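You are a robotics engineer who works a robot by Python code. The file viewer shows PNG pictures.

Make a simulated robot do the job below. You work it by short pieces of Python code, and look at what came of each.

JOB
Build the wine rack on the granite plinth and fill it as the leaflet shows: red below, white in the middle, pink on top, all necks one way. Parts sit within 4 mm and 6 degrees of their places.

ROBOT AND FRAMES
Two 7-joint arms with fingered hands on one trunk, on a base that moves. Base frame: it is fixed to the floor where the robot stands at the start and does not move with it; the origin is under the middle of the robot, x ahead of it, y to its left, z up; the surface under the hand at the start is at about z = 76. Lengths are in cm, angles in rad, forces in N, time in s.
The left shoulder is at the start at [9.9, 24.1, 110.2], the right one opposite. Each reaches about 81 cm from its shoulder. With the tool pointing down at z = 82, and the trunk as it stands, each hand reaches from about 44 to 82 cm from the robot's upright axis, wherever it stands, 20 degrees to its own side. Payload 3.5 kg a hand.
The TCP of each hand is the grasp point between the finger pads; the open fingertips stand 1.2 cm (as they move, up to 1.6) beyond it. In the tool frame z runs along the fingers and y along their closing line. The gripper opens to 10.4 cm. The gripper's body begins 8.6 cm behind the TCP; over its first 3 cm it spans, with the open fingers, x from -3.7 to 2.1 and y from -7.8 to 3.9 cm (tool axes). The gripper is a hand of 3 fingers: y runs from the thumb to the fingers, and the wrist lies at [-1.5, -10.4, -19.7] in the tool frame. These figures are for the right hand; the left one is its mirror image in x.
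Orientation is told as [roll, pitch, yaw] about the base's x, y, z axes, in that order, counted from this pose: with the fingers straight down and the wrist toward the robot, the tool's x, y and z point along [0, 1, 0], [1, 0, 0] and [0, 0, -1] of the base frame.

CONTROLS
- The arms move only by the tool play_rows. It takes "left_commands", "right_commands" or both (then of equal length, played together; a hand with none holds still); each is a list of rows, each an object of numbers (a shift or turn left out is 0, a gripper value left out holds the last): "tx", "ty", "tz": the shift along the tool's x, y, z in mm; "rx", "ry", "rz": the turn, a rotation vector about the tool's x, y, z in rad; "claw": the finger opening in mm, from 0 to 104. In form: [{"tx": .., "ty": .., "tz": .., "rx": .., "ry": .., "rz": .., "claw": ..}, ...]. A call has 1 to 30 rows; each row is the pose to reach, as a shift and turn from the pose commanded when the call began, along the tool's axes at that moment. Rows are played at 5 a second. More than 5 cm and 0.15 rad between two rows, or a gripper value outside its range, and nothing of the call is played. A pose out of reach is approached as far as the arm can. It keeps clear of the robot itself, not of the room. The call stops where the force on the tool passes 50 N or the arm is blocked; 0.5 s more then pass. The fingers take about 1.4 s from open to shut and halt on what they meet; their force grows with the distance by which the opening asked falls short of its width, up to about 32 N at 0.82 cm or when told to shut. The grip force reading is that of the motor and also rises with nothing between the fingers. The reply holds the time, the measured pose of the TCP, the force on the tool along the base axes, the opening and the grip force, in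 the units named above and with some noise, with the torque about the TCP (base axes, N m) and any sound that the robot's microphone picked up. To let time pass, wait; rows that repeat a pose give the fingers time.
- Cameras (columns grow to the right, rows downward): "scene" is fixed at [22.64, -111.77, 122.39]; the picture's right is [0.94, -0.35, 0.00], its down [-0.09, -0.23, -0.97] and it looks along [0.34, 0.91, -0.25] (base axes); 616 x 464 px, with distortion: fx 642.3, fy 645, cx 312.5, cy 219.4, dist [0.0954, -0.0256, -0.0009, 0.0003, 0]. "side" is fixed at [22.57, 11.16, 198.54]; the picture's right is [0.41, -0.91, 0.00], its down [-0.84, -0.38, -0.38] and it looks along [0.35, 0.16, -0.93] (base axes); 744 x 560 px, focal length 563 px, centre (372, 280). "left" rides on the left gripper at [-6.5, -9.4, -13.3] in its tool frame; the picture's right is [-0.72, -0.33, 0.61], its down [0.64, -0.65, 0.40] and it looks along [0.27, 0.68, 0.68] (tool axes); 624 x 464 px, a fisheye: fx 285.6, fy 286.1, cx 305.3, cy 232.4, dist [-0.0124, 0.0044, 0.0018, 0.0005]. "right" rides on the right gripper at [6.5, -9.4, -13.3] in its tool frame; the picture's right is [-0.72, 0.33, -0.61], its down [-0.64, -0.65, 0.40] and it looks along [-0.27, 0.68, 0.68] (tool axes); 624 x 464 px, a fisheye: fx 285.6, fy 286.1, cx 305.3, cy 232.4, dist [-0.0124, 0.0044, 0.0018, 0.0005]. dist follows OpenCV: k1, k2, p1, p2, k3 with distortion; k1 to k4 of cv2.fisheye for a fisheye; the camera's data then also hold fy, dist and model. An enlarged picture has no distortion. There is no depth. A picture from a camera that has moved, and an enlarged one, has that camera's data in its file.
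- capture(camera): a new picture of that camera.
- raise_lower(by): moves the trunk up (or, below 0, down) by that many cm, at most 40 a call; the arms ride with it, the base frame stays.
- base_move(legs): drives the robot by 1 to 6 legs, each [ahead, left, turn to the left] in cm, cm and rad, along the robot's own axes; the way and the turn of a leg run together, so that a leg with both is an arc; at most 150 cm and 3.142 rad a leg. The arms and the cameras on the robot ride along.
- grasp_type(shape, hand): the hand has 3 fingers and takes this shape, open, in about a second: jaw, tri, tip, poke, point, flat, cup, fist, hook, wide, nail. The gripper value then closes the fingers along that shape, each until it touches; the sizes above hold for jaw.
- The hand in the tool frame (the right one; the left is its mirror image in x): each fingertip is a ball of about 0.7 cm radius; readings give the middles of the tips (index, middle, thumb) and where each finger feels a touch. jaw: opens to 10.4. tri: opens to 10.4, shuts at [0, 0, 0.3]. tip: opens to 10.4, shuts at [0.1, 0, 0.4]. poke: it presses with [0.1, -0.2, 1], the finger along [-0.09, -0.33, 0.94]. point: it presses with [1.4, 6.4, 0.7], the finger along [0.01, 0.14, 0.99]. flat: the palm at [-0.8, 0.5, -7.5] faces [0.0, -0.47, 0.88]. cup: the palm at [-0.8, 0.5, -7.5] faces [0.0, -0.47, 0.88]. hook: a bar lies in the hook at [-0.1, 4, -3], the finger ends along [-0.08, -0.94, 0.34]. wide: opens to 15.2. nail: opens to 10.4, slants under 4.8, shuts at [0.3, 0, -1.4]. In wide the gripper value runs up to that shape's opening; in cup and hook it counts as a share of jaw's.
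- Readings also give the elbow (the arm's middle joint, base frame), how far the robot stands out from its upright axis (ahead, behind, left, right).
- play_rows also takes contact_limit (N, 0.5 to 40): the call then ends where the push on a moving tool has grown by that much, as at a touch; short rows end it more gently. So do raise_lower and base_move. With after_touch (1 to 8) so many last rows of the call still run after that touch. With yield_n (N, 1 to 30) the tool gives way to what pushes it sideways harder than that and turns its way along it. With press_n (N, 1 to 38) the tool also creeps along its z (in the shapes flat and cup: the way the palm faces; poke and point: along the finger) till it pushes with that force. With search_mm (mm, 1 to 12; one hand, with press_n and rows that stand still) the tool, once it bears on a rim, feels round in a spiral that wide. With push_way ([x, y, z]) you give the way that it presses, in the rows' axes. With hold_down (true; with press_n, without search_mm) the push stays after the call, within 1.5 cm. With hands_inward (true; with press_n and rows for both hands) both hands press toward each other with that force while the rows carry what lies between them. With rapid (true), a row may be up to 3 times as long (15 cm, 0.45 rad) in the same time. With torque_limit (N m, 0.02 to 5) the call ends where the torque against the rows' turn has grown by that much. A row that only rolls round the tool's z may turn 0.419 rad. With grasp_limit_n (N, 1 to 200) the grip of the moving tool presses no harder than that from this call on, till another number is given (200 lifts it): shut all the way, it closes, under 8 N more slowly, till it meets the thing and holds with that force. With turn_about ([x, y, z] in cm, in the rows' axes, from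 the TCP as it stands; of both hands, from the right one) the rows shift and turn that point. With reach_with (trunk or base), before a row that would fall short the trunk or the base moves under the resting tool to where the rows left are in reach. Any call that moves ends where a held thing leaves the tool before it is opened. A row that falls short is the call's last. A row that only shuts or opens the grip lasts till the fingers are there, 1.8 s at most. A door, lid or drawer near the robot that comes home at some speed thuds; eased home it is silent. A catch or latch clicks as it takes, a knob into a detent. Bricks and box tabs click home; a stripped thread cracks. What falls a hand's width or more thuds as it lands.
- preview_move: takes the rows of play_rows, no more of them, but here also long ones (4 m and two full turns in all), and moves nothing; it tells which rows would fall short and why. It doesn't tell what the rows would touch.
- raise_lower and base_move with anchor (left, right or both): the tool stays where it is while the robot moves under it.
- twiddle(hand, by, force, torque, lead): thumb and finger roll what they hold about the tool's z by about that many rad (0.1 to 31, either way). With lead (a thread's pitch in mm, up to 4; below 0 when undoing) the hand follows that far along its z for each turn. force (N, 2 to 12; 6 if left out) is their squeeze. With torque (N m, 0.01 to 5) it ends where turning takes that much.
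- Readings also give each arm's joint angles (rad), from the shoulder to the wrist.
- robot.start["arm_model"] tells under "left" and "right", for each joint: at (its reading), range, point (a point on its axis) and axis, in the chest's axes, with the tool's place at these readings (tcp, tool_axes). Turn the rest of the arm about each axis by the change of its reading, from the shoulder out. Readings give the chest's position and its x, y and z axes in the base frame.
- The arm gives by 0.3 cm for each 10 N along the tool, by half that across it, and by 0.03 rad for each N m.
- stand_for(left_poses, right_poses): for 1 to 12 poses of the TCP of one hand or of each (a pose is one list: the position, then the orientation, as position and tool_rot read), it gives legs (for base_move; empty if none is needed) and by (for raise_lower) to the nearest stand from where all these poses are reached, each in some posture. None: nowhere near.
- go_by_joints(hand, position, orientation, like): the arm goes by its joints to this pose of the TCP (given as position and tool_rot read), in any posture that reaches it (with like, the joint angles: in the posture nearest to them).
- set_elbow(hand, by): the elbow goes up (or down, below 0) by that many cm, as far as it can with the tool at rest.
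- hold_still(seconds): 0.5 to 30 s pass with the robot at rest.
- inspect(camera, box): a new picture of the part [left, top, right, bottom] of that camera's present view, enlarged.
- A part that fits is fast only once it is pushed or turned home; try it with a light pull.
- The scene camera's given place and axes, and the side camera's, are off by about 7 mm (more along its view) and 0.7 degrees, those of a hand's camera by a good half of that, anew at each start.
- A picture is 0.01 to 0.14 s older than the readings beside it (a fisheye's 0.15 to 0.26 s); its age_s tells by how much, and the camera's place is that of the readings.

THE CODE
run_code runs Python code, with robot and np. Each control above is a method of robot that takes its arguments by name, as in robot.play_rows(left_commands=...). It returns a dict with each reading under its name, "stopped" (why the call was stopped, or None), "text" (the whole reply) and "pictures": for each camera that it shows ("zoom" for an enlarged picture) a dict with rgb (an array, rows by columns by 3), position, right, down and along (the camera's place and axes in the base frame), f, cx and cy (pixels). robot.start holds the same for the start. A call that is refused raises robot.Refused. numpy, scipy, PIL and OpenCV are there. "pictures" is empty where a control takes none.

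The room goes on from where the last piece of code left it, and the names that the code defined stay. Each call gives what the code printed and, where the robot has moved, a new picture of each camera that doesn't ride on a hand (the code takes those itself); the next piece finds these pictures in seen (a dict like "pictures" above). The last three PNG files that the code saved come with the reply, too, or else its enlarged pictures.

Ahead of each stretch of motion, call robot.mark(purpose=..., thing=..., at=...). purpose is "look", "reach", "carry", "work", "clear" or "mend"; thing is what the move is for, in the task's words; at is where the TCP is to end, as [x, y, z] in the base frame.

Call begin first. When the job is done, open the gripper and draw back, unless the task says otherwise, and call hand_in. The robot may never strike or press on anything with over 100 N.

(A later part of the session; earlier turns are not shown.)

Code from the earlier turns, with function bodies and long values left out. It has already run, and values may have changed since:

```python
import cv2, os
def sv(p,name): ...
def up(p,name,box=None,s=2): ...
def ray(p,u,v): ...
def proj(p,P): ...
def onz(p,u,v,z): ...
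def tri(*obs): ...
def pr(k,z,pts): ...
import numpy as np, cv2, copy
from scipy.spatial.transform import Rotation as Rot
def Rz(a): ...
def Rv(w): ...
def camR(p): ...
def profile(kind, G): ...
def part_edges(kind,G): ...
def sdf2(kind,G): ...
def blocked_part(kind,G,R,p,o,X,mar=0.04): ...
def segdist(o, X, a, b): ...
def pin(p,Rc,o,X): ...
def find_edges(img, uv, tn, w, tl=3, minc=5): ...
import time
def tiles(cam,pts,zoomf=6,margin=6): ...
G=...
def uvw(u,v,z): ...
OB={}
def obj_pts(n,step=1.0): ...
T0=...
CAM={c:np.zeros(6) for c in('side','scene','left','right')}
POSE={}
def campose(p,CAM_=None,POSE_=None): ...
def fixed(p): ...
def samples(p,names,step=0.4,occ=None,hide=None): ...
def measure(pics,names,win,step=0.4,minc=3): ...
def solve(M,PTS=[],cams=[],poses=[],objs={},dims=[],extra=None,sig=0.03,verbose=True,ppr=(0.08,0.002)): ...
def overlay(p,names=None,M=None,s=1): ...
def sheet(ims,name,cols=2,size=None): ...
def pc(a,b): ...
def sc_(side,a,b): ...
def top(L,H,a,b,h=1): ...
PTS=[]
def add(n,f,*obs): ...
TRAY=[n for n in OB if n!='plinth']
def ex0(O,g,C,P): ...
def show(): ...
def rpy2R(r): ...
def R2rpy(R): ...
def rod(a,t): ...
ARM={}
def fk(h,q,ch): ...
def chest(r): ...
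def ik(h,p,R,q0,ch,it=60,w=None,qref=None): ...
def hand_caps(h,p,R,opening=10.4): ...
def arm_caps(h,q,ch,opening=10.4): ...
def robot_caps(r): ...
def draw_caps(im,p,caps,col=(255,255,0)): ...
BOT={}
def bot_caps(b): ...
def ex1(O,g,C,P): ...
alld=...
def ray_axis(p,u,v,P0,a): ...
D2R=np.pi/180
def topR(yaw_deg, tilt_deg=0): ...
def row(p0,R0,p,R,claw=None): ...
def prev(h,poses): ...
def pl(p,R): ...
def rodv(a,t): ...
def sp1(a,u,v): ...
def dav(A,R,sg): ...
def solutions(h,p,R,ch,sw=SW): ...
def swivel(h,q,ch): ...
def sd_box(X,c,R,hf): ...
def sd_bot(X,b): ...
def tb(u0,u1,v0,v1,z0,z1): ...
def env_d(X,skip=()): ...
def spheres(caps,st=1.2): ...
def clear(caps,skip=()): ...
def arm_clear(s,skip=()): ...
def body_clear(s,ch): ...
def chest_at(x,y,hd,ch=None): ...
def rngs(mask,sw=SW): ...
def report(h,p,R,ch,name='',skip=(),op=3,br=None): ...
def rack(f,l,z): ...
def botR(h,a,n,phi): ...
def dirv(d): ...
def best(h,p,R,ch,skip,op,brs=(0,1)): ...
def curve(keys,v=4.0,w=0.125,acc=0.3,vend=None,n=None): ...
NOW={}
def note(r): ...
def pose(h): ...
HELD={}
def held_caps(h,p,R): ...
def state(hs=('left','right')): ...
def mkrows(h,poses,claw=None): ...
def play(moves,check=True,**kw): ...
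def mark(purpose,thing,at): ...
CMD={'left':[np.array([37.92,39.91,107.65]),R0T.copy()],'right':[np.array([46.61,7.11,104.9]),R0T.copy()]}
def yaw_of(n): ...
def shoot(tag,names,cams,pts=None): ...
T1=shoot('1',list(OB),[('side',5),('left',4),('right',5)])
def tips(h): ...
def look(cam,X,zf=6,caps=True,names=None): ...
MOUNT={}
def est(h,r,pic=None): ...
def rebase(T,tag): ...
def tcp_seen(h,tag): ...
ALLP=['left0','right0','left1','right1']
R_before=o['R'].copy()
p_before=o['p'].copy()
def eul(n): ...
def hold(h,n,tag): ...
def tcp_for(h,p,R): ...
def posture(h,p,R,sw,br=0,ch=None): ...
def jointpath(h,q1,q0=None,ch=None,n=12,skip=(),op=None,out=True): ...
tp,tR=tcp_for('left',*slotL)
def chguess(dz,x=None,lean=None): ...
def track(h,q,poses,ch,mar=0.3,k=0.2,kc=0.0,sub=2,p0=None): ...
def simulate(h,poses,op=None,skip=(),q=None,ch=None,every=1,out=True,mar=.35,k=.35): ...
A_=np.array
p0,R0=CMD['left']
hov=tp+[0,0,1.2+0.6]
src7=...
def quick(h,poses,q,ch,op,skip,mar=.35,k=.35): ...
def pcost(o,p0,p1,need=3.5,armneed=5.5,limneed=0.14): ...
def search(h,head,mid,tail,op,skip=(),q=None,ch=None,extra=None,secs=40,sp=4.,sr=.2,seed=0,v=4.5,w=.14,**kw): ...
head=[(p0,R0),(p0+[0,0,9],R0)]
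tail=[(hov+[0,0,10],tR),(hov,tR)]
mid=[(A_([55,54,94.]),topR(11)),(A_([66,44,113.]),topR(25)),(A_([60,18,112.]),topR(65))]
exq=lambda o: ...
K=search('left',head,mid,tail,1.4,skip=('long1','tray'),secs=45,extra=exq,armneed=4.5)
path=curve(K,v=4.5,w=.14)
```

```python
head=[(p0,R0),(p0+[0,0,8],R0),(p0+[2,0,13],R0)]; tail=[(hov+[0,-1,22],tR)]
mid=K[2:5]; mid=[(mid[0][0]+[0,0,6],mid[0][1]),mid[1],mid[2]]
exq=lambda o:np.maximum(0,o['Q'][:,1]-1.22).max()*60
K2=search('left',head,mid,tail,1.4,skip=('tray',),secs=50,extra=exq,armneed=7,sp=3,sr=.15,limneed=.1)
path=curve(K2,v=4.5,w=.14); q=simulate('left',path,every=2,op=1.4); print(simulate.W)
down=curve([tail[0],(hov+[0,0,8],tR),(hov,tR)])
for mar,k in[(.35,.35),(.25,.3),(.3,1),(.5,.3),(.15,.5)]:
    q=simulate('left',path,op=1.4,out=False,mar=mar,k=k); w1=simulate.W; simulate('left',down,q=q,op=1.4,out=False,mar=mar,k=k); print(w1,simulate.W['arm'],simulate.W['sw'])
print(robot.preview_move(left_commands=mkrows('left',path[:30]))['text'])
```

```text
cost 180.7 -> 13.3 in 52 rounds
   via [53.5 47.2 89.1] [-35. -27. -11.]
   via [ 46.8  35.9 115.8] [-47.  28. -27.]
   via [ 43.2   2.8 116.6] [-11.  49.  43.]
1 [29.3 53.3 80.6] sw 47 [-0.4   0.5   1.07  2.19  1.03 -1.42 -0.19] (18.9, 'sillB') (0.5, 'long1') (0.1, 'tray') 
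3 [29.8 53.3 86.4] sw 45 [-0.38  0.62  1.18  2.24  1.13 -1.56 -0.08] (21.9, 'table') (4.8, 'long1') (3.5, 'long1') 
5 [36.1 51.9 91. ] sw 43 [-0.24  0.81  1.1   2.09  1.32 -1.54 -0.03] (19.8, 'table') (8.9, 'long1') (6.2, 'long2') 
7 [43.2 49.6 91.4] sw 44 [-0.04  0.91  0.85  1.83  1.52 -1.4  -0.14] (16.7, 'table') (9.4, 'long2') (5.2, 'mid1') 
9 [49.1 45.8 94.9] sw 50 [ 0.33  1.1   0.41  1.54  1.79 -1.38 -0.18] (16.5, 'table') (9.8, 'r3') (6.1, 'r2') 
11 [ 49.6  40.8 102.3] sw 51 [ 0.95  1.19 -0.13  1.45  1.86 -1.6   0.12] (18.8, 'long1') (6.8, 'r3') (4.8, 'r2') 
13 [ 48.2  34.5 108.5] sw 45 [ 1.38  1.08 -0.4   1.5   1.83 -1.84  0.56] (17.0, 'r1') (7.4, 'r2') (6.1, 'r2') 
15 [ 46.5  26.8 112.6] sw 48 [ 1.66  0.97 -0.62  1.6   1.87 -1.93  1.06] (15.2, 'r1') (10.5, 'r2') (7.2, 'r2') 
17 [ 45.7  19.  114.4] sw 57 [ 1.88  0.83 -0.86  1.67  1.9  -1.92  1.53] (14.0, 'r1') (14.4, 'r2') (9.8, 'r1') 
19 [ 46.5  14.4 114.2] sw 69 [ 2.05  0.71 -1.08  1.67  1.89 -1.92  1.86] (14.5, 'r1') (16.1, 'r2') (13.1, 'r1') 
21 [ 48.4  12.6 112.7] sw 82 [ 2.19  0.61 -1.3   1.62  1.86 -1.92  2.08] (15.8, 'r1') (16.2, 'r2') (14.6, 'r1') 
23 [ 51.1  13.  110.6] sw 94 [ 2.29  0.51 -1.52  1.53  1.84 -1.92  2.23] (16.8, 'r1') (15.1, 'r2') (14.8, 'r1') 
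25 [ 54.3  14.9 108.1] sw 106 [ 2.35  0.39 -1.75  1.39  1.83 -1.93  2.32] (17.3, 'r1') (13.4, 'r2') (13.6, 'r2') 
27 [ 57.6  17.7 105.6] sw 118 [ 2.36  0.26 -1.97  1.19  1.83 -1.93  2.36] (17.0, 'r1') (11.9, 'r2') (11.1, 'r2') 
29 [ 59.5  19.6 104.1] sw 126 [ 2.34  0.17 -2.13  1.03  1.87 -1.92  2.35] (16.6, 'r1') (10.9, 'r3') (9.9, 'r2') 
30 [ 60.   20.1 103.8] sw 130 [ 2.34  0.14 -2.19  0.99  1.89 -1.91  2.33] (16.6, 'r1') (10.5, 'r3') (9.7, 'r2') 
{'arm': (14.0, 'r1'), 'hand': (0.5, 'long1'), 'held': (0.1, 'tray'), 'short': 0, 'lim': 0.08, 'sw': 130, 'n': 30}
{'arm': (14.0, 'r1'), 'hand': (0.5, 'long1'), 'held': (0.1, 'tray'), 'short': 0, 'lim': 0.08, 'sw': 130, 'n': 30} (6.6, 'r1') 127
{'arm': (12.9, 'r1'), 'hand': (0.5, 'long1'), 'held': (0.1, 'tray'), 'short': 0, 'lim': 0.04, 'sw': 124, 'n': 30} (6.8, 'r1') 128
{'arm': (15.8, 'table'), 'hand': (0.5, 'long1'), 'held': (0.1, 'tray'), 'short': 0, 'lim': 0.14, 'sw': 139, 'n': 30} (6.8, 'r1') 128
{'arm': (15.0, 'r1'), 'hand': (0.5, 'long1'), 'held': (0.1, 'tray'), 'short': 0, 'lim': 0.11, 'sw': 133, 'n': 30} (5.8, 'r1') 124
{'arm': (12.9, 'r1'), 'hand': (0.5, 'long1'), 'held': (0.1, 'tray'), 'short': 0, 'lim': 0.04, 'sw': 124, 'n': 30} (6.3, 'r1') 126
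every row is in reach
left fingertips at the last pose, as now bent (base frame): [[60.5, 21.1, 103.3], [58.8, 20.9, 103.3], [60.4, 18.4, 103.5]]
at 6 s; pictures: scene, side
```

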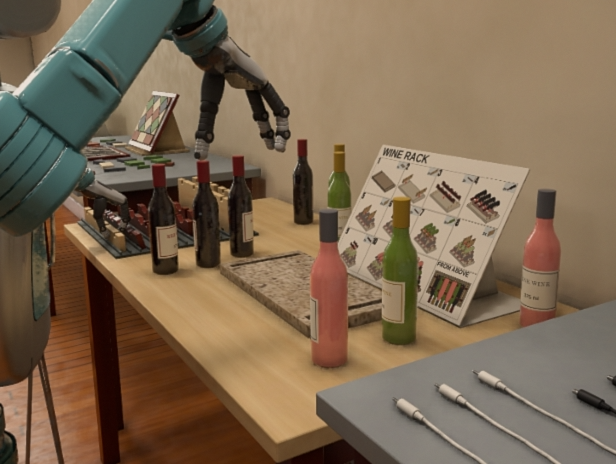

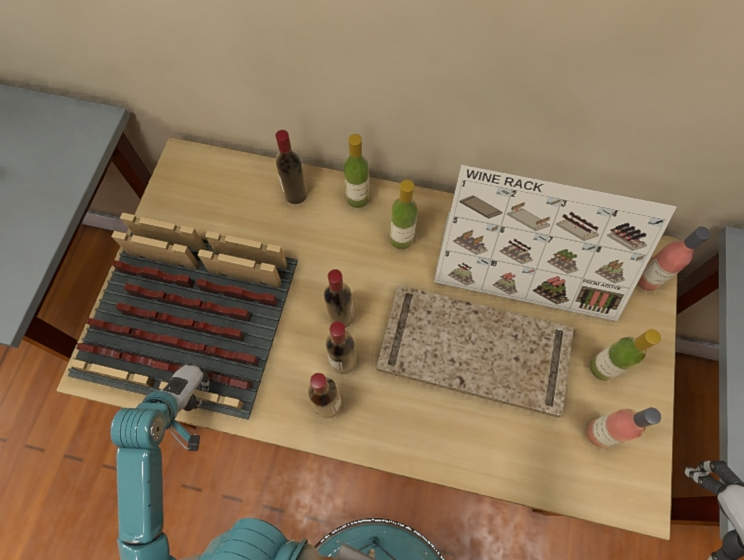

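```python
mark('carry','first sill to the left slot of the plinth',tp)
r=play({'left':(path,0)})
state(['left']); print(NOW['left_touch'],NOW['left_fingertips'],[k for k in r if 'sound' in k or 'hear' in k])
print(r['text'][:200])
ims=[look('scene',OB['long1']['p']+[2,-12,2],6)['rgb'],look('left',pose('left')[0],3)['rgb']]; sheet(ims,'a.png')
```

```text
left pos [ 60.08  20.2  103.62] rpy [ -0.06   3.38 100.1 ] | cmd err [ 0.08  0.15 -0.16] [0.11 0.01 0.33] | fk-pos [-0.07 -0.01 -0.01] 
   F [-0.3, 0.3, -1.2] M [-0.02, -0.01, 0.01] grip 0.65 31.8 q [2.304, 0.157, -2.101, 0.979, 1.82, -1.957, 2.344] sw 125
t 12.8 chest [7.86, 0.03, 110.38] lean 12.8 base [0.15, 0.03, 0.0] stopped: None
[[-0.66, 0.51, 0.4], [1.09, 0.51, 0.31], [-0.15, -0.91, 0.21]] [[-0.55, 0.86, 0.41], [1.02, 0.94, 0.33], [-0.12, -1.39, 0.18]] []
clock: 12.8
left_position: [60.08, 20.2, 103.62]
left_tool_rot: [-0.001, 0.059, 1.747]
left_contact_force: [-0.3, 0.3, -1.2]
left_moment: [-0.02, -0.01, 0.01]
left_grip_width: 0.65
left_grip_force: 31
at 13 s; pictures: scene, side, a.png
```

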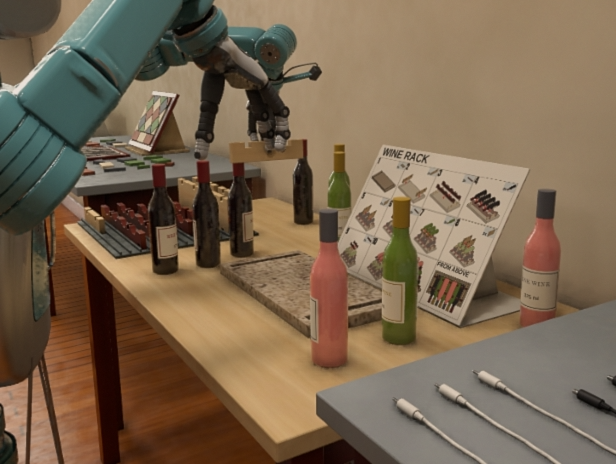

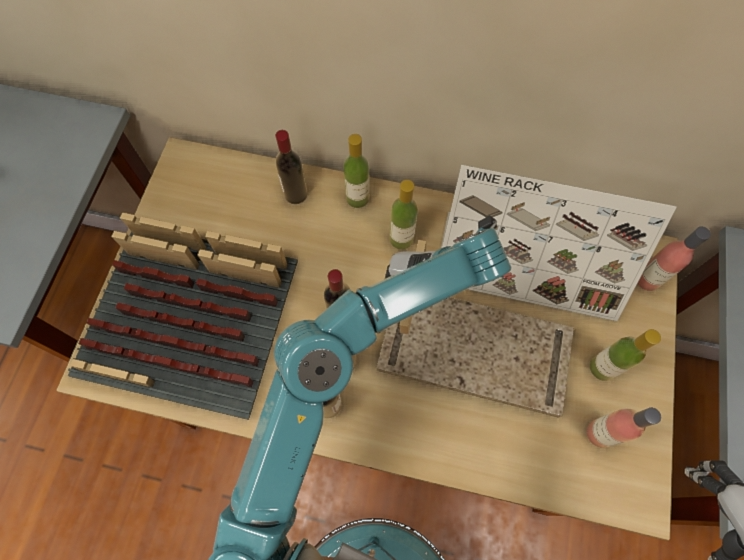

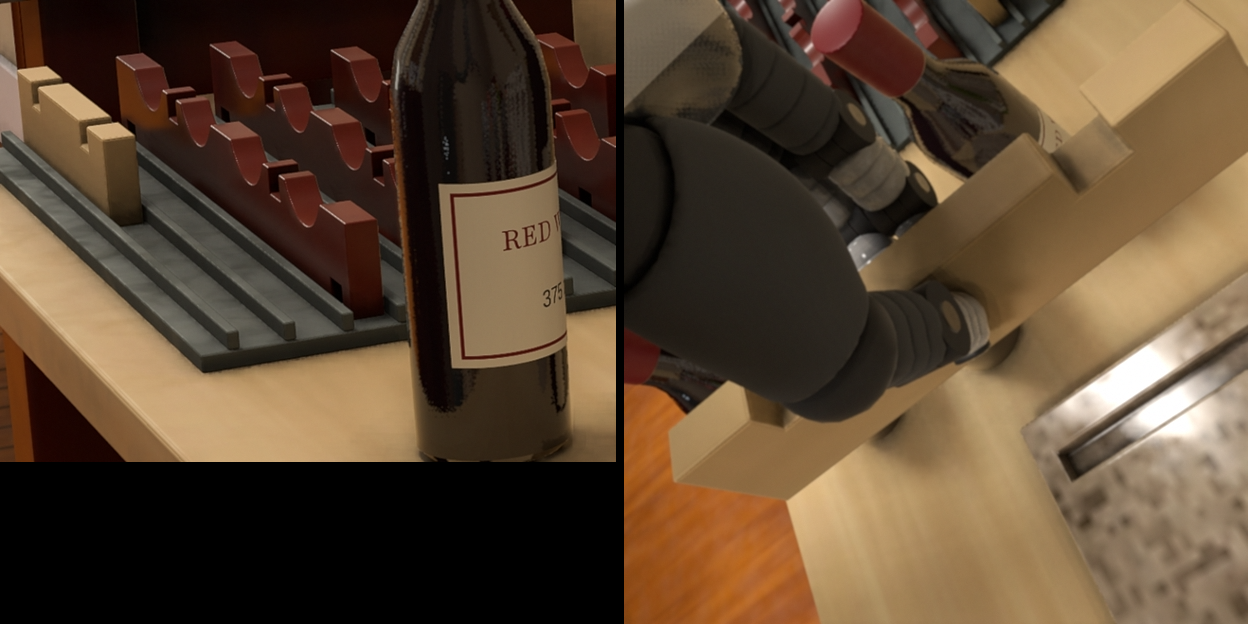

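```python
def carry_update(h):
    n,q,Q=HELD[h]; t,R=est(h,NOW)
    if n in BOT: BOT[n].update(p=t+R@q,a=R@Q[:,2])
    else: OB[n].update(p=t+R@q,R=R@Q,zmin=None)
carry_update('left')
OB['long1'].update(p=p_before.copy(),R=R_before.copy())
T3=shoot('3',['sillA'],[('side',6),('scene',6),('left',4)])+shoot('3',['plinth'],[('left',4)])+shoot('3',['long1'],[('side',5)]); rebase(T3,'3'); print(len(T3))
for win in(.5,.3,.15,.12):
    M=measure(T3,['sillA','long1','plinth','long2'],win); sd=solve(M,poses=['left3'],objs={'sillA':range(6),'long1':[0,1,5]},ppr=(.08,.002))
print(POSE['left3']); hold('left','sillA','3')
for n in('sillA','long1'): print(n,OB[n]['p'],eul(n))
sheet([overlay(p) for p in T3][:6],'a.png',3); sheet([overlay(p) for p in T3][6:12],'b.png',3)
```

```text
11
   {'side3': (406, 0.028), 'scene3': (96, 0.03), 'left3': (711, 0.039)}
   {'side3': (417, 0.027), 'scene3': (109, 0.024), 'left3': (714, 0.02)}
   {'side3': (411, 0.024), 'scene3': (97, 0.016), 'left3': (692, 0.017)}
   {'side3': (409, 0.024), 'scene3': (97, 0.016), 'left3': (685, 0.017)}
[ 0.26 -0.2   0.12 -0.   -0.   -0.01]
in hand [-0.06 -0.08  3.13] [ 2.07  1.74 -1.35]
sillA [ 60.54  19.68 100.58] [   5.77   -1.64 -169.04]
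long1 [32.15 63.96 76.48] [  0.     0.   101.15]
at 13 s; pictures: none, as the robot has not moved
```

```python
SNAP={}; CALM=[]
def snap(M,tag,names):
    for m in M:
        if m['n'] in names:
            k=m['n']+'@'+tag; SNAP.setdefault(k,dict(OB[m['n']],off=True)); m['n']=k
    return M
# measurements of the first two stops, with the parts where they stood then
keep={n:dict(OB[n]) for n in('sillA','long1')}
OB['sillA'].update(p=A_([29.36,53.34,76.47]),R=Rz(101.28*D2R),zmin=77.2); OB['long1'].update(p=p_before.copy(),R=R_before.copy())
CALM+=snap(measure(T0+T1,list(OB),0.12,step=0.7),'t',TRAY)
for n in keep: OB[n].update(keep[n])
CALM+=snap(measure(T3,['sillA','plinth'],0.12),'3',['sillA'])
CALM+=snap(measure([p for p in T3 if p['cam']=='left'],['long2','mid1','mid2','shortA','panA1','panA2'],0.15,step=.7),'t',TRAY)
ALLP.append('left3')
PT0=[(p,n+'@t',f,uv) for p,n,f,uv in PTS if f(G)[2]<0.5 and n!='plinth']
def bundle(dims=alld):
    OB.update(SNAP); tr=[n+'@t' for n in TRAY]
    def ex(O,g,C,P):
        zs=np.array([O[n]['p'][2] for n in tr]); ys=np.array([np.arctan2(O[n]['R'][1,0],O[n]['R'][0,0]) for n in tr])
        return np.r_[(zs-zs.mean())/0.005,(ys-ys.mean())/0.003,(zs.mean()-76.4)/0.4]
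    objs={n:([0,1,2,5] if n.endswith('@t') else range(6)) for n in SNAP}; objs['plinth']=[0,1,2,5]; old={n:OB[n]['p'].copy() for n in objs}
    try: sd=solve(CALM,PT0,cams=list(CAM),poses=ALLP,objs=objs,dims=dims,extra=ex,ppr=(.05,.0012))
    finally:
        for n in SNAP: SNAP[n]=OB.pop(n)
    for n in TRAY:
        if OB[n].get('zmin'): OB[n]['p']=OB[n]['p']+SNAP[n+'@t']['p']-old[n+'@t']
    for c in CAM: print(c,CAM[c][:3],np.degrees(CAM[c][3:]))
    for k in ALLP: print(k,POSE[k][:3],np.degrees(POSE[k][3:]))
    print('plinth',OB['plinth']['p'],eul('plinth'),[round(sd[('o','plinth',i)],3) for i in(0,1,2,5)],'tray z',SNAP['long2@t']['p']); print({k:round(float(v),3) for k,v in G.items()})
bundle()
OB['sillA'].update(p=SNAP['sillA@3']['p'],R=SNAP['sillA@3']['R']); hold('left','sillA','3')
sheet([overlay(p) for p in T3][:6],'a.png',3,size=.7); sheet([overlay(p) for p in T3][6:12],'b.png',3,size=.7)
```

```text
{'side0': (1018, 0.016), 'scene0': (712, 0.017), 'left0': (1440, 0.019), 'right0': (298, 0.017), 'side1': (1348, 0.018), 'left1': (823, 0.021), 'right1': (861, 0.025), 'side3': (93, 0.017), 'scene3': (97, 0.014), 'left3': (685, 0.017)}
side [ 0.18 -0.15  1.04] [-0.05 -0.11 -0.17]
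scene [ 0.44  1.12 -0.84] [ 0.38 -0.39  0.67]
left [-0.21  0.19 -0.64] [ 0.17 -0.12  0.03]
right [ 0.14  0.05 -0.34] [-0.24 -0.44 -0.12]
left0 [ 0.03 -0.01 -0.01] [ 0.01 -0.07  0.11]
right0 [-0.02 -0.05  0.  ] [-0.07 -0.    0.04]
left1 [-0.02  0.03 -0.02] [-0.02 -0.01  0.06]
right1 [-0.    0.05 -0.  ] [ 0.06  0.06 -0.03]
left3 [ 0.02 -0.01  0.03] [-0.06 -0.01 -0.18]
plinth [62.62  4.06 78.03] [ 0.    0.   99.61] [np.float64(0.068), np.float64(0.067), np.float64(0.182), np.float64(0.001)] tray z [36.31 64.94 76.51]
{'t': 1.385, 'nw': 1.549, 'pitch': 8.535, 'Lp': 17.045, 'Hs': 4.157, 'ds': 1.232, 'Hp': 9.746, 'dpb': 1.184, 'dpt': 1.254, 'rs': 4.819, 'L4': 38.052, 'L3': 28.543, 'L2': 17.968, 'Hr': 4.133, 'drb': 1.217, 'drt': 1.162, 'ss': 17.068, 'cw': 5.149, 'cd': 1.497, 'PL': 40.079, 'PW': 19.982, 'sw': 1.685, 'sl': 17.206}
in hand [-0.14 -0.41  3.1 ] [ 2.42  1.53 -1.28]
at 13 s; pictures: a.png, b.png
```

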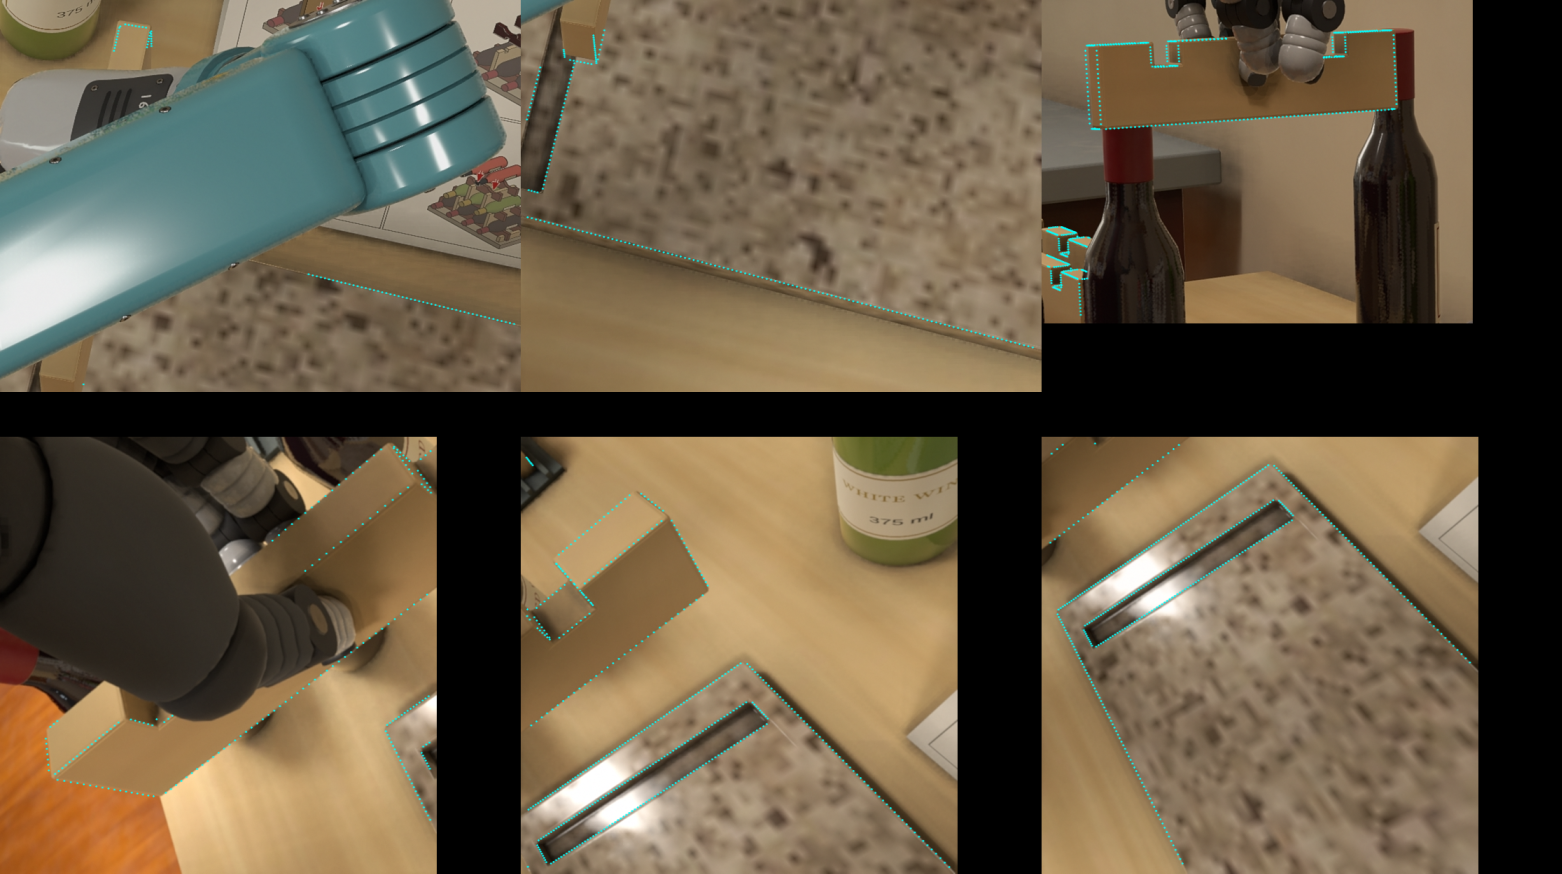

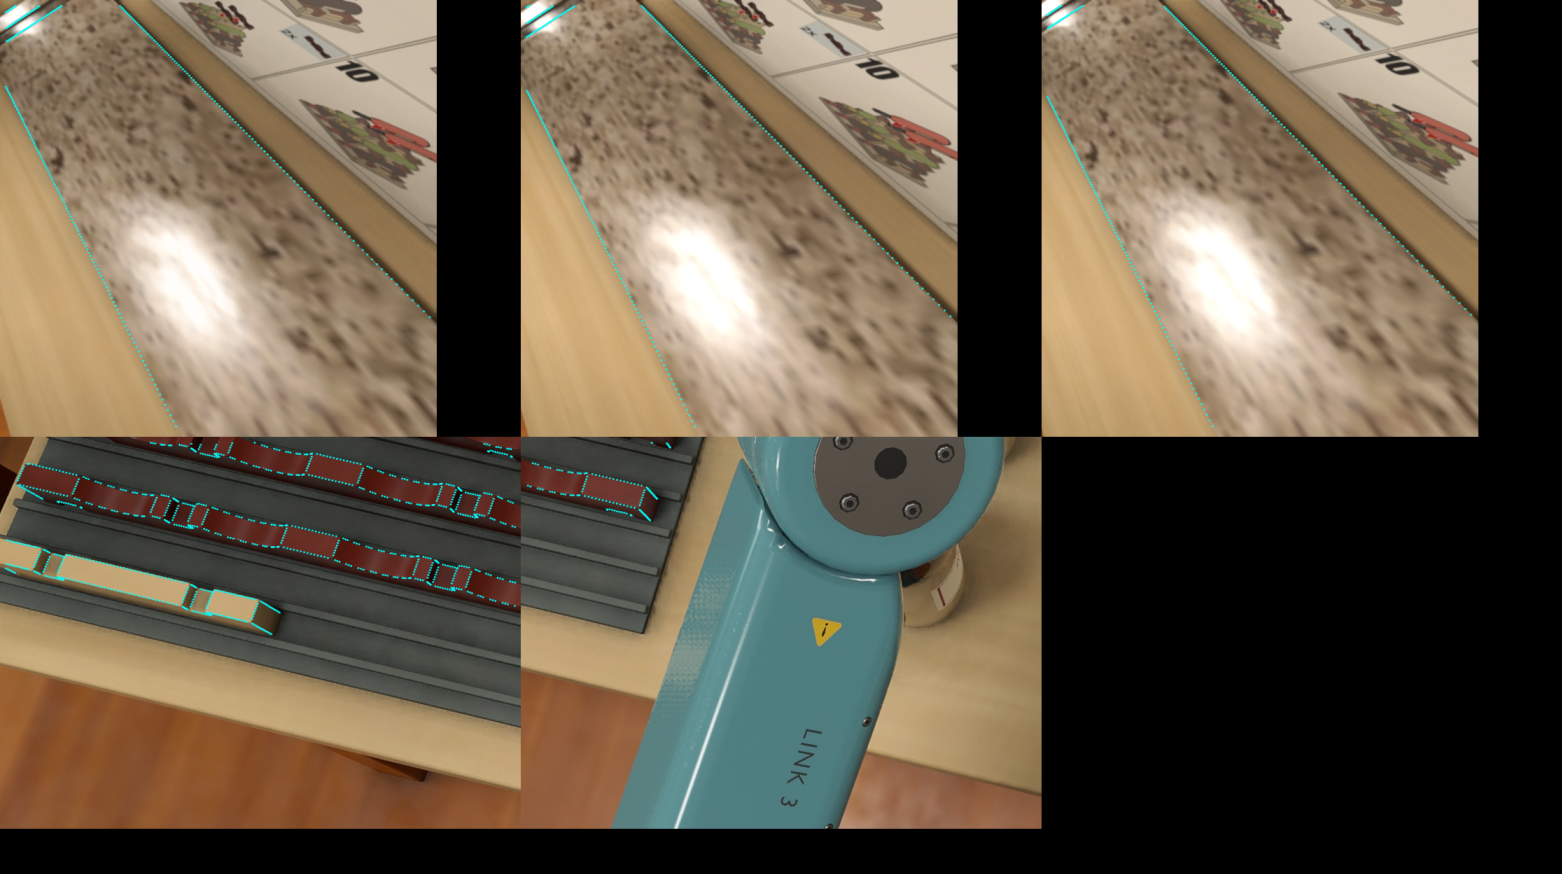

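```python
PY=eul('plinth')[2]-90
CMD['left']=list(tcp_seen('left','3'))
slotL=(rack(0,G['ss'],-1.2),Rz((PY+180)*D2R)); tp,tR=tcp_for('left',*slotL); hov=tp+[0,0,1.2+0.5]
down=curve([tuple(CMD['left']),(hov+[0,0,8],tR),(hov,tR)],v=3.5); simulate('left',down,op=1.4,every=2); print(simulate.W)
if simulate.W['arm'][0]>4.5:
    mark('carry','first sill to the left slot of the plinth',tp)
    r=play({'left':(down,0)}); state(['left']); print(NOW['left_touch'])
def check(h,tag,refs,cams,wins=(.4,.25,.15,.12),free={},show=True,ppr=(.06,.0015),pts=None):
    n=HELD[h][0]; carry_update(h); T=shoot(tag,[n],cams,pts); rebase(T,tag); poses=sorted(set(p['pose'] for p in T if p['cam'] in MOUNT))
    for win in wins:
        M=measure(T,[n]+refs,win); sd=solve(M,poses=poses,objs={n:range(6),**free},ppr=ppr,verbose=win==wins[-1])
    print('sd',[round(sd[('o',n,i)]*(1 if i<3 else 57.3),3) for i in range(6)],[(k,POSE[k][:3],np.degrees(POSE[k][3:])) for k in poses]); hold(h,n,tag)
    if show:
        ims=[overlay(p) for p in T]; sheet(ims[:6],'a.png',3,size=.7)
        if len(ims)>6: sheet(ims[6:12],'b.png',3,size=.7)
    check.T=T; check.M=M
def inrack(n):
    o=OB[n]; Q=Rz(PY*D2R); return (o['p']-OB['plinth']['p'])@Q,np.degrees(Rot.from_matrix(Q.T@o['R']).as_euler('xyz'))
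if r:
    check('left','4',['plinth'],[('side',6),('scene',6),('left',4),('right',6)]); print(inrack('sillA'))
```

```text
1 [ 60.1  20.2 103.1] sw 127 [ 2.32  0.15 -2.15  0.99  1.85 -1.93  2.34] (15.8, 'r1') (10.0, 'r3') (10.2, 'r2') 
3 [59.9 20.5 99.3] sw 132 [ 2.3   0.14 -2.24  1.08  1.89 -1.83  2.41] (15.4, 'r1') (8.1, 'r3') (9.5, 'r2') 
5 [59.7 20.8 93. ] sw 133 [ 2.22  0.14 -2.29  1.16  1.84 -1.73  2.5 ] (13.5, 'r1') (7.2, 'r3') (7.7, 'r2') 
7 [59.6 21.1 86.9] sw 131 [ 2.09  0.14 -2.29  1.17  1.76 -1.67  2.58] (10.0, 'r1') (5.6, 'r3') (5.8, 'plinth') 
9 [59.5 21.1 83. ] sw 129 [ 2.    0.13 -2.28  1.14  1.69 -1.65  2.61] (7.2, 'r1') (3.7, 'plinth') (1.9, 'plinth') 
11 [59.5 21.1 81.6] sw 127 [ 1.96  0.14 -2.25  1.12  1.65 -1.65  2.62] (5.9, 'r1') (2.4, 'plinth') (0.5, 'plinth') 
{'arm': (5.9, 'r1'), 'hand': (2.4, 'plinth'), 'held': (0.5, 'plinth'), 'short': 0, 'lim': 0.08, 'sw': 128, 'n': 11}
left pos [59.5  21.09 81.64] rpy [-1.49 -2.69 98.49] | cmd err [-0.01 -0.05 -0.  ] [0.25 0.05 0.13] | fk-pos [-0.02  0.06 -0.05] 
   F [0.0, 0.3, -0.2] M [0.0, 0.02, -0.01] grip 0.64 31.7 q [1.895, 0.169, -2.15, 1.115, 1.553, -1.707, 2.621] sw 121
t 15.2 chest [7.87, -0.05, 110.73] lean 12.7 base [0.15, 0.03, 0.0] stopped: None
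[[-0.58, 0.49, 0.41], [1.03, 0.53, 0.26], [-0.09, -0.97, 0.27]]
   {'side4': (84, 0.034), 'scene4': (241, 0.02), 'left4': (164, 0.015), 'right4': (215, 0.032)}
sd [np.float64(0.013), np.float64(0.016), np.float64(0.011), np.float64(0.222), np.float64(0.089), np.float64(0.086)] [('left4', array([0.09, 0.09, 0.06]), array([ 0.09, -0.  , -0.01])), ('right4', array([ 0.04, -0.  , -0.  ]), array([-0.12, -0.11,  0.07]))]
in hand [-0.15 -0.39  3.15] [ 2.02  1.65 -1.05]
(array([ 0.12, 17.16,  0.5 ]), array([ -0.69,  -0.12, 179.89]))
at 15 s; pictures: scene, side, a.png
```

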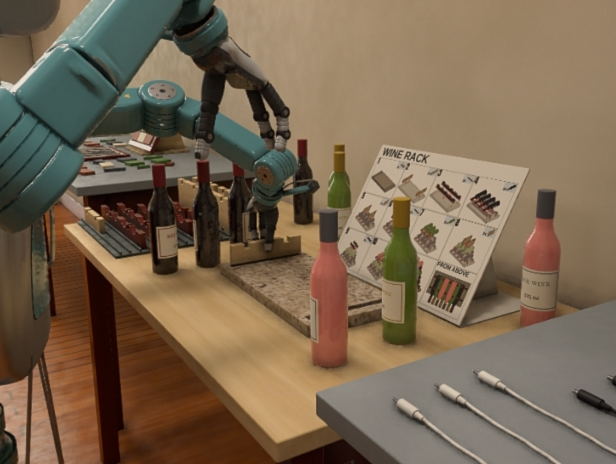

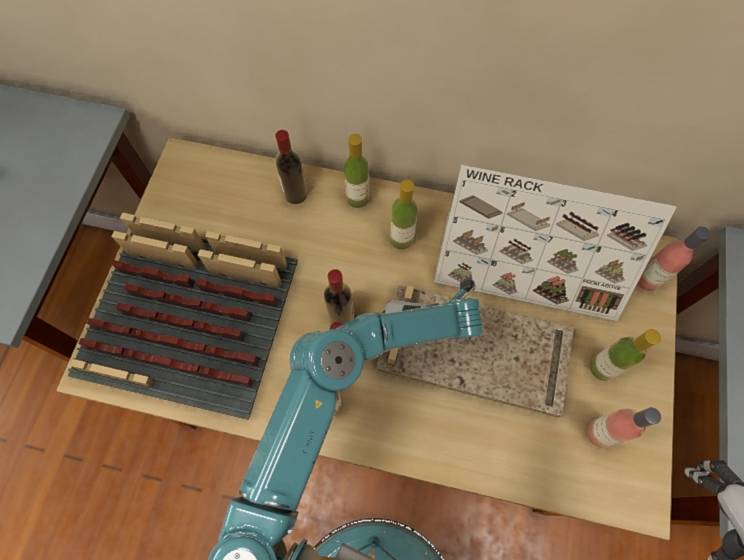

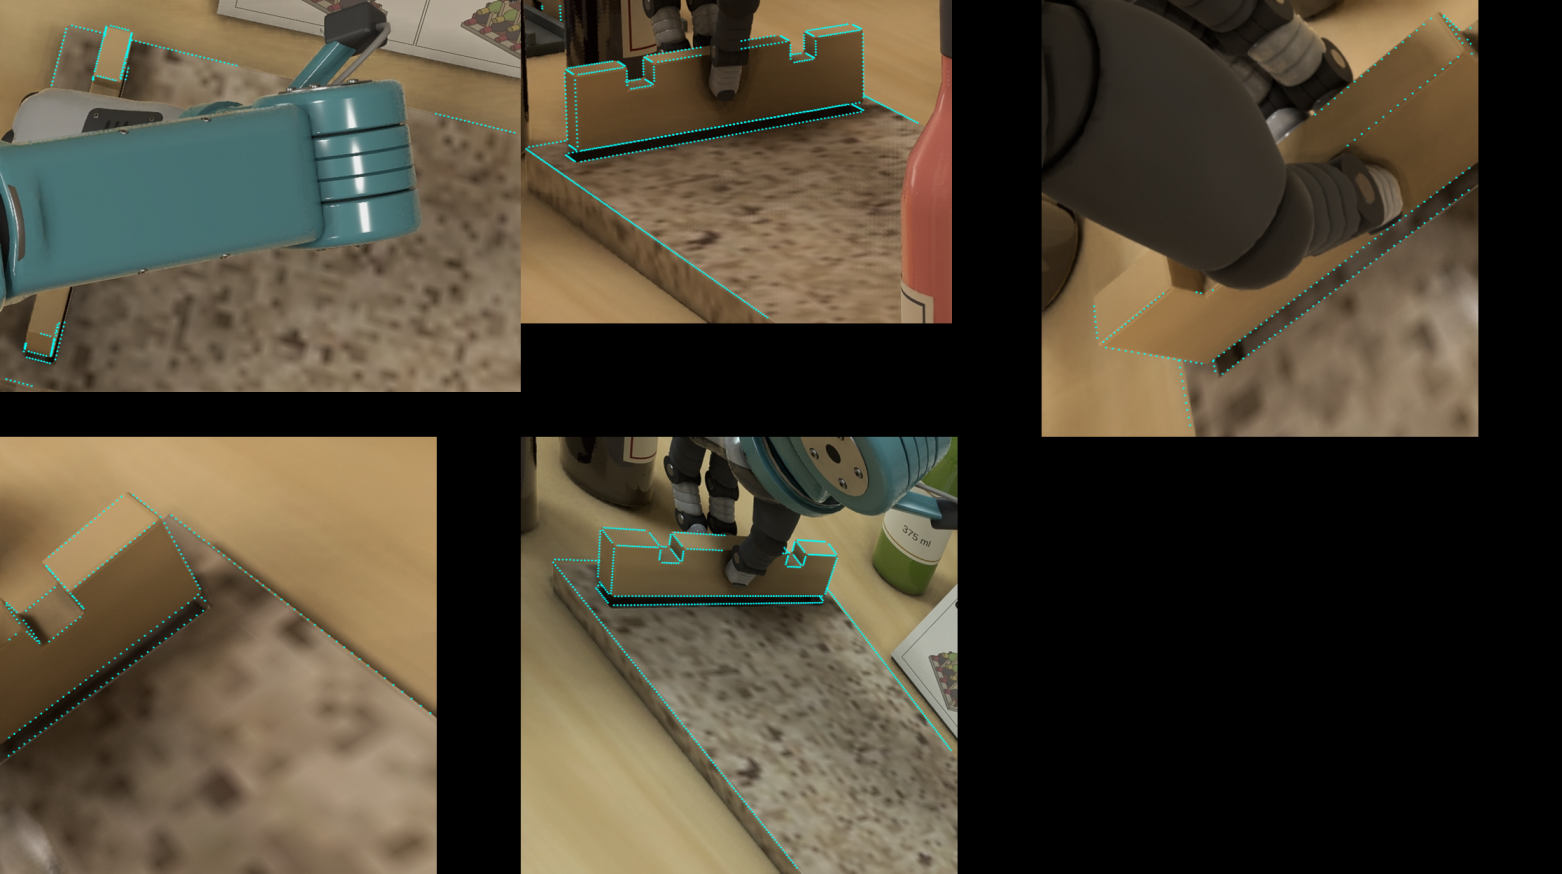

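```python
def insert(h,tag,target,thing,over=0.25,limit=5,step=0.4,claw=0):
    CMD[h]=list(tcp_seen(h,tag)); tp,tR=tcp_for(h,*target); H=CMD[h][0][2]-tp[2]
    zs=np.r_[H-0.12,np.linspace(H-0.12,0.15,int(np.ceil((H-.27)/step))+1)[1:],0,-over/2,-over]
    mark('carry',thing,tp)
    r=play({h:([(tp+[0,0,z],tR) for z in zs],claw)},contact_limit=limit)
    if r:
        state([h]); t,R=est(h,NOW); print('from seat',(t-tp)@Rz(PY*D2R),NOW.get(h+'_touch'),[l for l in r['text'].split('\n') if ':' not in l or 'sound' in l or 'heard' in l or 'stop' in l])
    return r
r=insert('left','4',slotL,'first sill into the left slot')
check('left','5',['plinth'],[('side',6),('scene',6),('left',4),('right',6)]); print(inrack('sillA'))
```

```text
left pos [59.36 21.   80.03] rpy [-1.72 -1.83 98.55] | cmd err [0. 0. 0.] [0. 0. 0.] | fk-pos [ 0.01  0.01 -0.04] 
   F [-0.6, -0.1, 1.0] M [-0.01, 0.04, 0.07] grip 0.64 32.2 q [1.862, 0.169, -2.147, 1.107, 1.536, -1.681, 2.637] sw 120
t 17.6 chest [7.83, -0.04, 110.73] lean 12.6 base [0.15, 0.03, 0.0] stopped: stopped in row 8 (left hand): the force on the tool changed by as much as was asked; the commanded pose now lies on the row's line, as far along as the tool got
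from seat [-0.15 -0.1   0.02] [[-0.78, 0.5, 0.37], [1.02, 0.55, 0.39], [-0.09, -1.03, 0.26]] ["stopped in row 8 (left hand): the force on the tool changed by as much as was asked; the commanded pose now lies on the row's line, as far along as the tool got"]
   {'side5': (95, 0.031), 'scene5': (199, 0.011), 'left5': (133, 0.011), 'right5': (199, 0.014)}
sd [np.float64(0.013), np.float64(0.03), np.float64(0.011), np.float64(0.439), np.float64(0.086), np.float64(0.095)] [('left5', array([0.04, 0.11, 0.03]), array([ 0.08, -0.01, -0.02])), ('right5', array([-0.01, -0.02,  0.01]), array([ 0.02, -0.06, -0.03]))]
in hand [-0.16 -0.31  3.11] [ 0.63  1.86 -0.9 ]
(array([-0.03, 17.09, -1.11]), array([ -1.3 ,  -0.11, 179.88]))
at 18 s; pictures: scene, side, a.png
```

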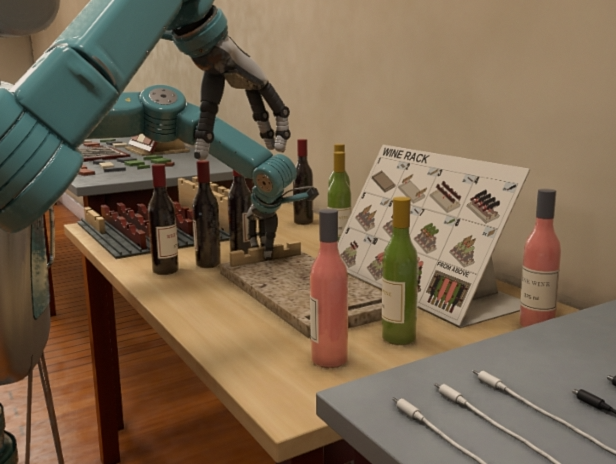

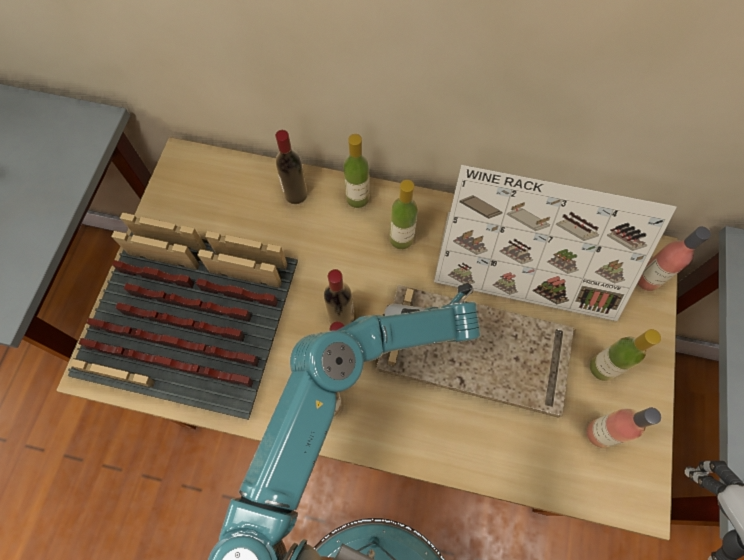

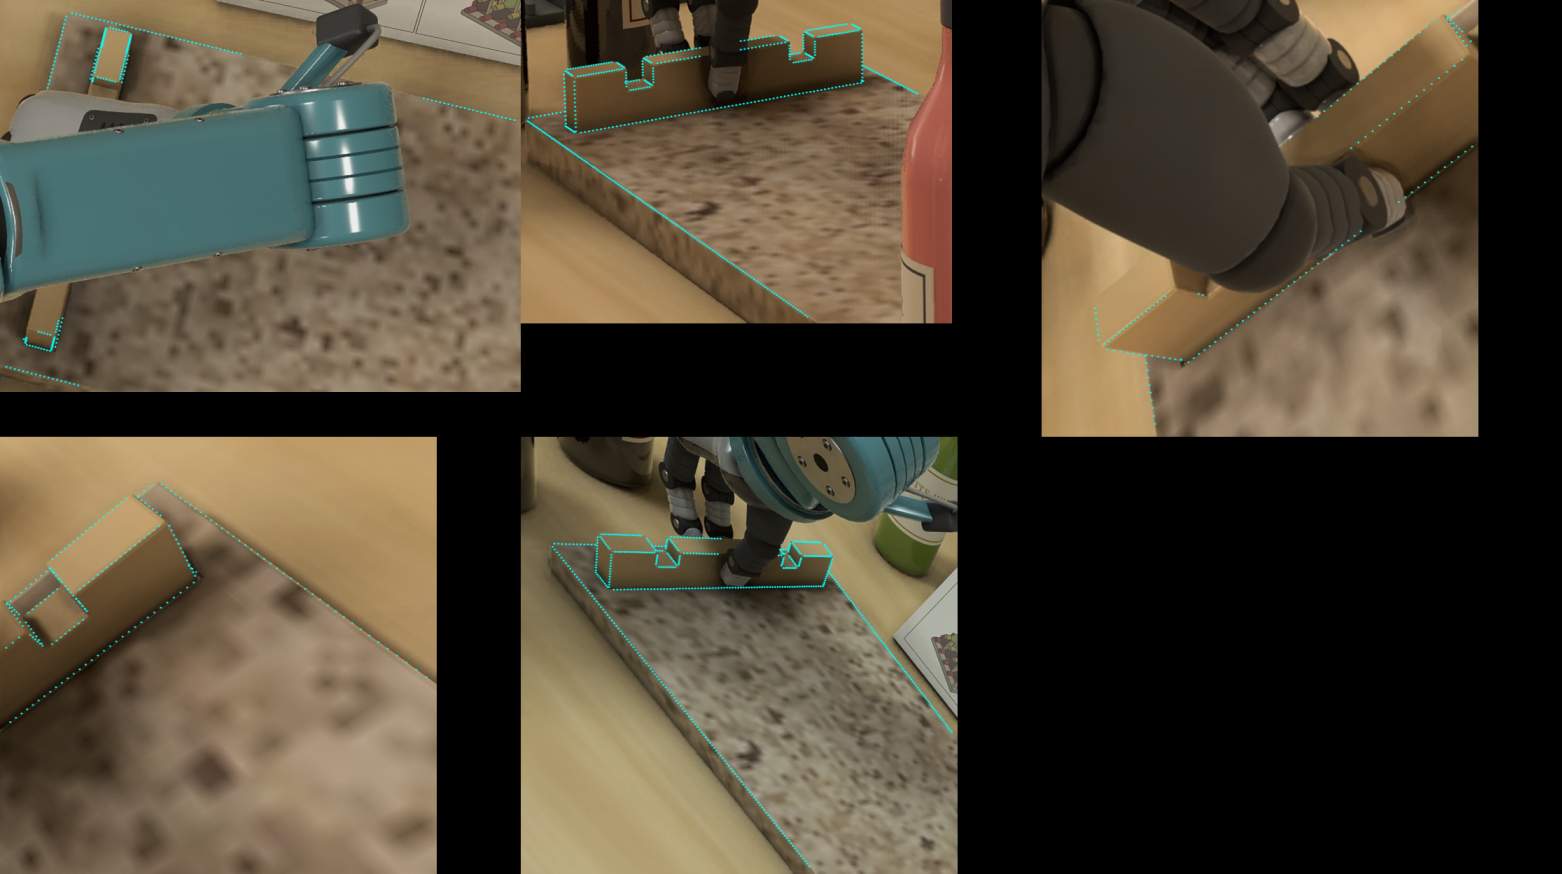

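```python
CALM+=snap(check.M,'5',['sillA']); ALLP+=['left5','right5']
HELD.pop('left'); OB['sillA']['zmin']=78.15
CMD['left']=list(tcp_seen('left','5')); p0,R0=CMD['left']
TILT=28
gB=OB['sillB']['p']+[0,0,G['Hs']-1.0]; RB=topR(yaw_of('sillB'),TILT); preB=gB+[0,0,4.5]
head=[(p0,R0),(p0+[0,0,9],R0)]; tail=[(preB+[0,-1,7],RB),(preB,RB)]
res=[]
for mid in([(A_([56,14,112.]),topR(70)),(A_([50,36,112.]),topR(25)),(A_([36,62,102.]),topR(11,20))],
           [(A_([52,12,114.]),rpy2R(A_([-10,25,60])*D2R)),(A_([48,38,114.]),rpy2R(A_([-25,15,0])*D2R)),(A_([42,60,96.]),topR(11,10))]):
    K=search('left',head,mid,tail,3.0,skip=('tray',),secs=40,armneed=4.5,limneed=.1)
    path=curve(K,v=4.5,w=.14); q=simulate('left',path,every=3,op=3); print(simulate.W); res.append((K,q))
```

```text
cost 7.2 -> 6.1 in 100 rounds
   via [ 55.2  24.9 106. ] [ 2. -4. 86.]
   via [ 49.7  42.2 103.3] [ 5. -5. 72.]
   via [38.5 56.2 90.2] [21. -5. 35.]
1 [59.4 21.1 81. ] sw 120 [ 1.88  0.17 -2.15  1.12  1.55 -1.69  2.63] (4.3, 'r1') (0.2, 'sillA') 
4 [58.5 22.1 90.9] sw 123 [ 2.12  0.25 -2.15  1.29  1.65 -1.79  2.56] (11.3, 'r1') (5.2, 'r3') 
7 [ 55.   27.6 102. ] sw 127 [ 2.47  0.43 -2.23  1.55  1.71 -1.83  2.32] (18.6, 'r1') (3.5, 'r2') 
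10 [ 50.   39.3 102.6] sw 117 [ 2.67  0.83 -2.36  1.89  1.47 -1.78  2.  ] (16.2, 'r2') (5.5, 'r2') 
13 [43.8 49.3 96.8] sw 93 [ 2.68  1.4  -2.36  2.16  0.98 -1.8   1.47] (10.9, 'r1') (6.8, 'r2') 
16 [36.1 58.9 92.3] sw 68 [ 2.58  2.02 -2.12  2.24  0.67 -1.6   0.59] (16.2, 'r1') (10.3, 'long1') 
19 [28.  68.7 89.7] sw 62 [ 2.45  2.32 -1.85  2.01  0.89 -1.24 -0.18] (23.6, 'sillB') (7.6, 'long1') 
22 [25.1 72.8 84.8] sw 66 [ 2.4   2.38 -1.9   1.82  0.99 -1.01 -0.46] (19.2, 'sillB') (2.9, 'sillB') 
23 [25.1 72.9 84.2] sw 68 [ 2.39  2.37 -1.92  1.81  0.99 -0.99 -0.46] (18.6, 'sillB') (2.4, 'sillB') 
{'arm': (4.3, 'r1'), 'hand': (0.2, 'sillA'), 'held': (99, ''), 'short': 0, 'lim': 0.18, 'sw': 68, 'n': 23}
cost 8.1 -> 6.1 in 105 rounds
   via [ 54.9  26.4 103.5] [  8. -10.  62.]
   via [ 52.4  35.9 106.3] [12. -5. 52.]
   via [41.2 55.9 88.9] [19. -6. 39.]
1 [59.4 21.1 81. ] sw 120 [ 1.88  0.17 -2.15  1.12  1.55 -1.69  2.63] (4.3, 'r1') (0.2, 'sillA') 
4 [58.3 22.5 91.1] sw 124 [ 2.14  0.26 -2.16  1.35  1.61 -1.77  2.5 ] (11.8, 'r1') (5.0, 'r3') 
7 [ 55.2  27.4 101.4] sw 127 [ 2.48  0.45 -2.24  1.68  1.56 -1.75  2.1 ] (18.8, 'r2') (3.5, 'r3') 
10 [ 50.5  38.5 102.5] sw 114 [ 2.66  0.88 -2.32  1.98  1.33 -1.71  1.69] (15.7, 'r1') (5.1, 'r2') 
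13 [44.7 48.7 96.1] sw 93 [ 2.63  1.42 -2.33  2.19  0.93 -1.72  1.31] (10.0, 'r1') (6.0, 'r2') 
16 [37.2 58.8 91.7] sw 70 [ 2.57  2.   -2.14  2.22  0.67 -1.55  0.6 ] (15.7, 'r1') (9.8, 'long1') 
19 [28.5 68.6 89.5] sw 63 [ 2.43  2.31 -1.86  2.01  0.88 -1.22 -0.15] (23.3, 'sillB') (7.4, 'long1') 
22 [25.1 72.8 84.8] sw 68 [ 2.38  2.37 -1.9   1.82  1.   -1.   -0.45] (19.2, 'sillB') (3.0, 'sillB') 
23 [25.1 72.9 84.2] sw 69 [ 2.37  2.37 -1.91  1.81  1.   -0.97 -0.45] (18.6, 'sillB') (2.4, 'sillB') 
{'arm': (4.3, 'r1'), 'hand': (0.2, 'sillA'), 'held': (99, ''), 'short': 0, 'lim': 0.2, 'sw': 69, 'n': 23}
at 18 s; pictures: none, as the robot has not moved
```

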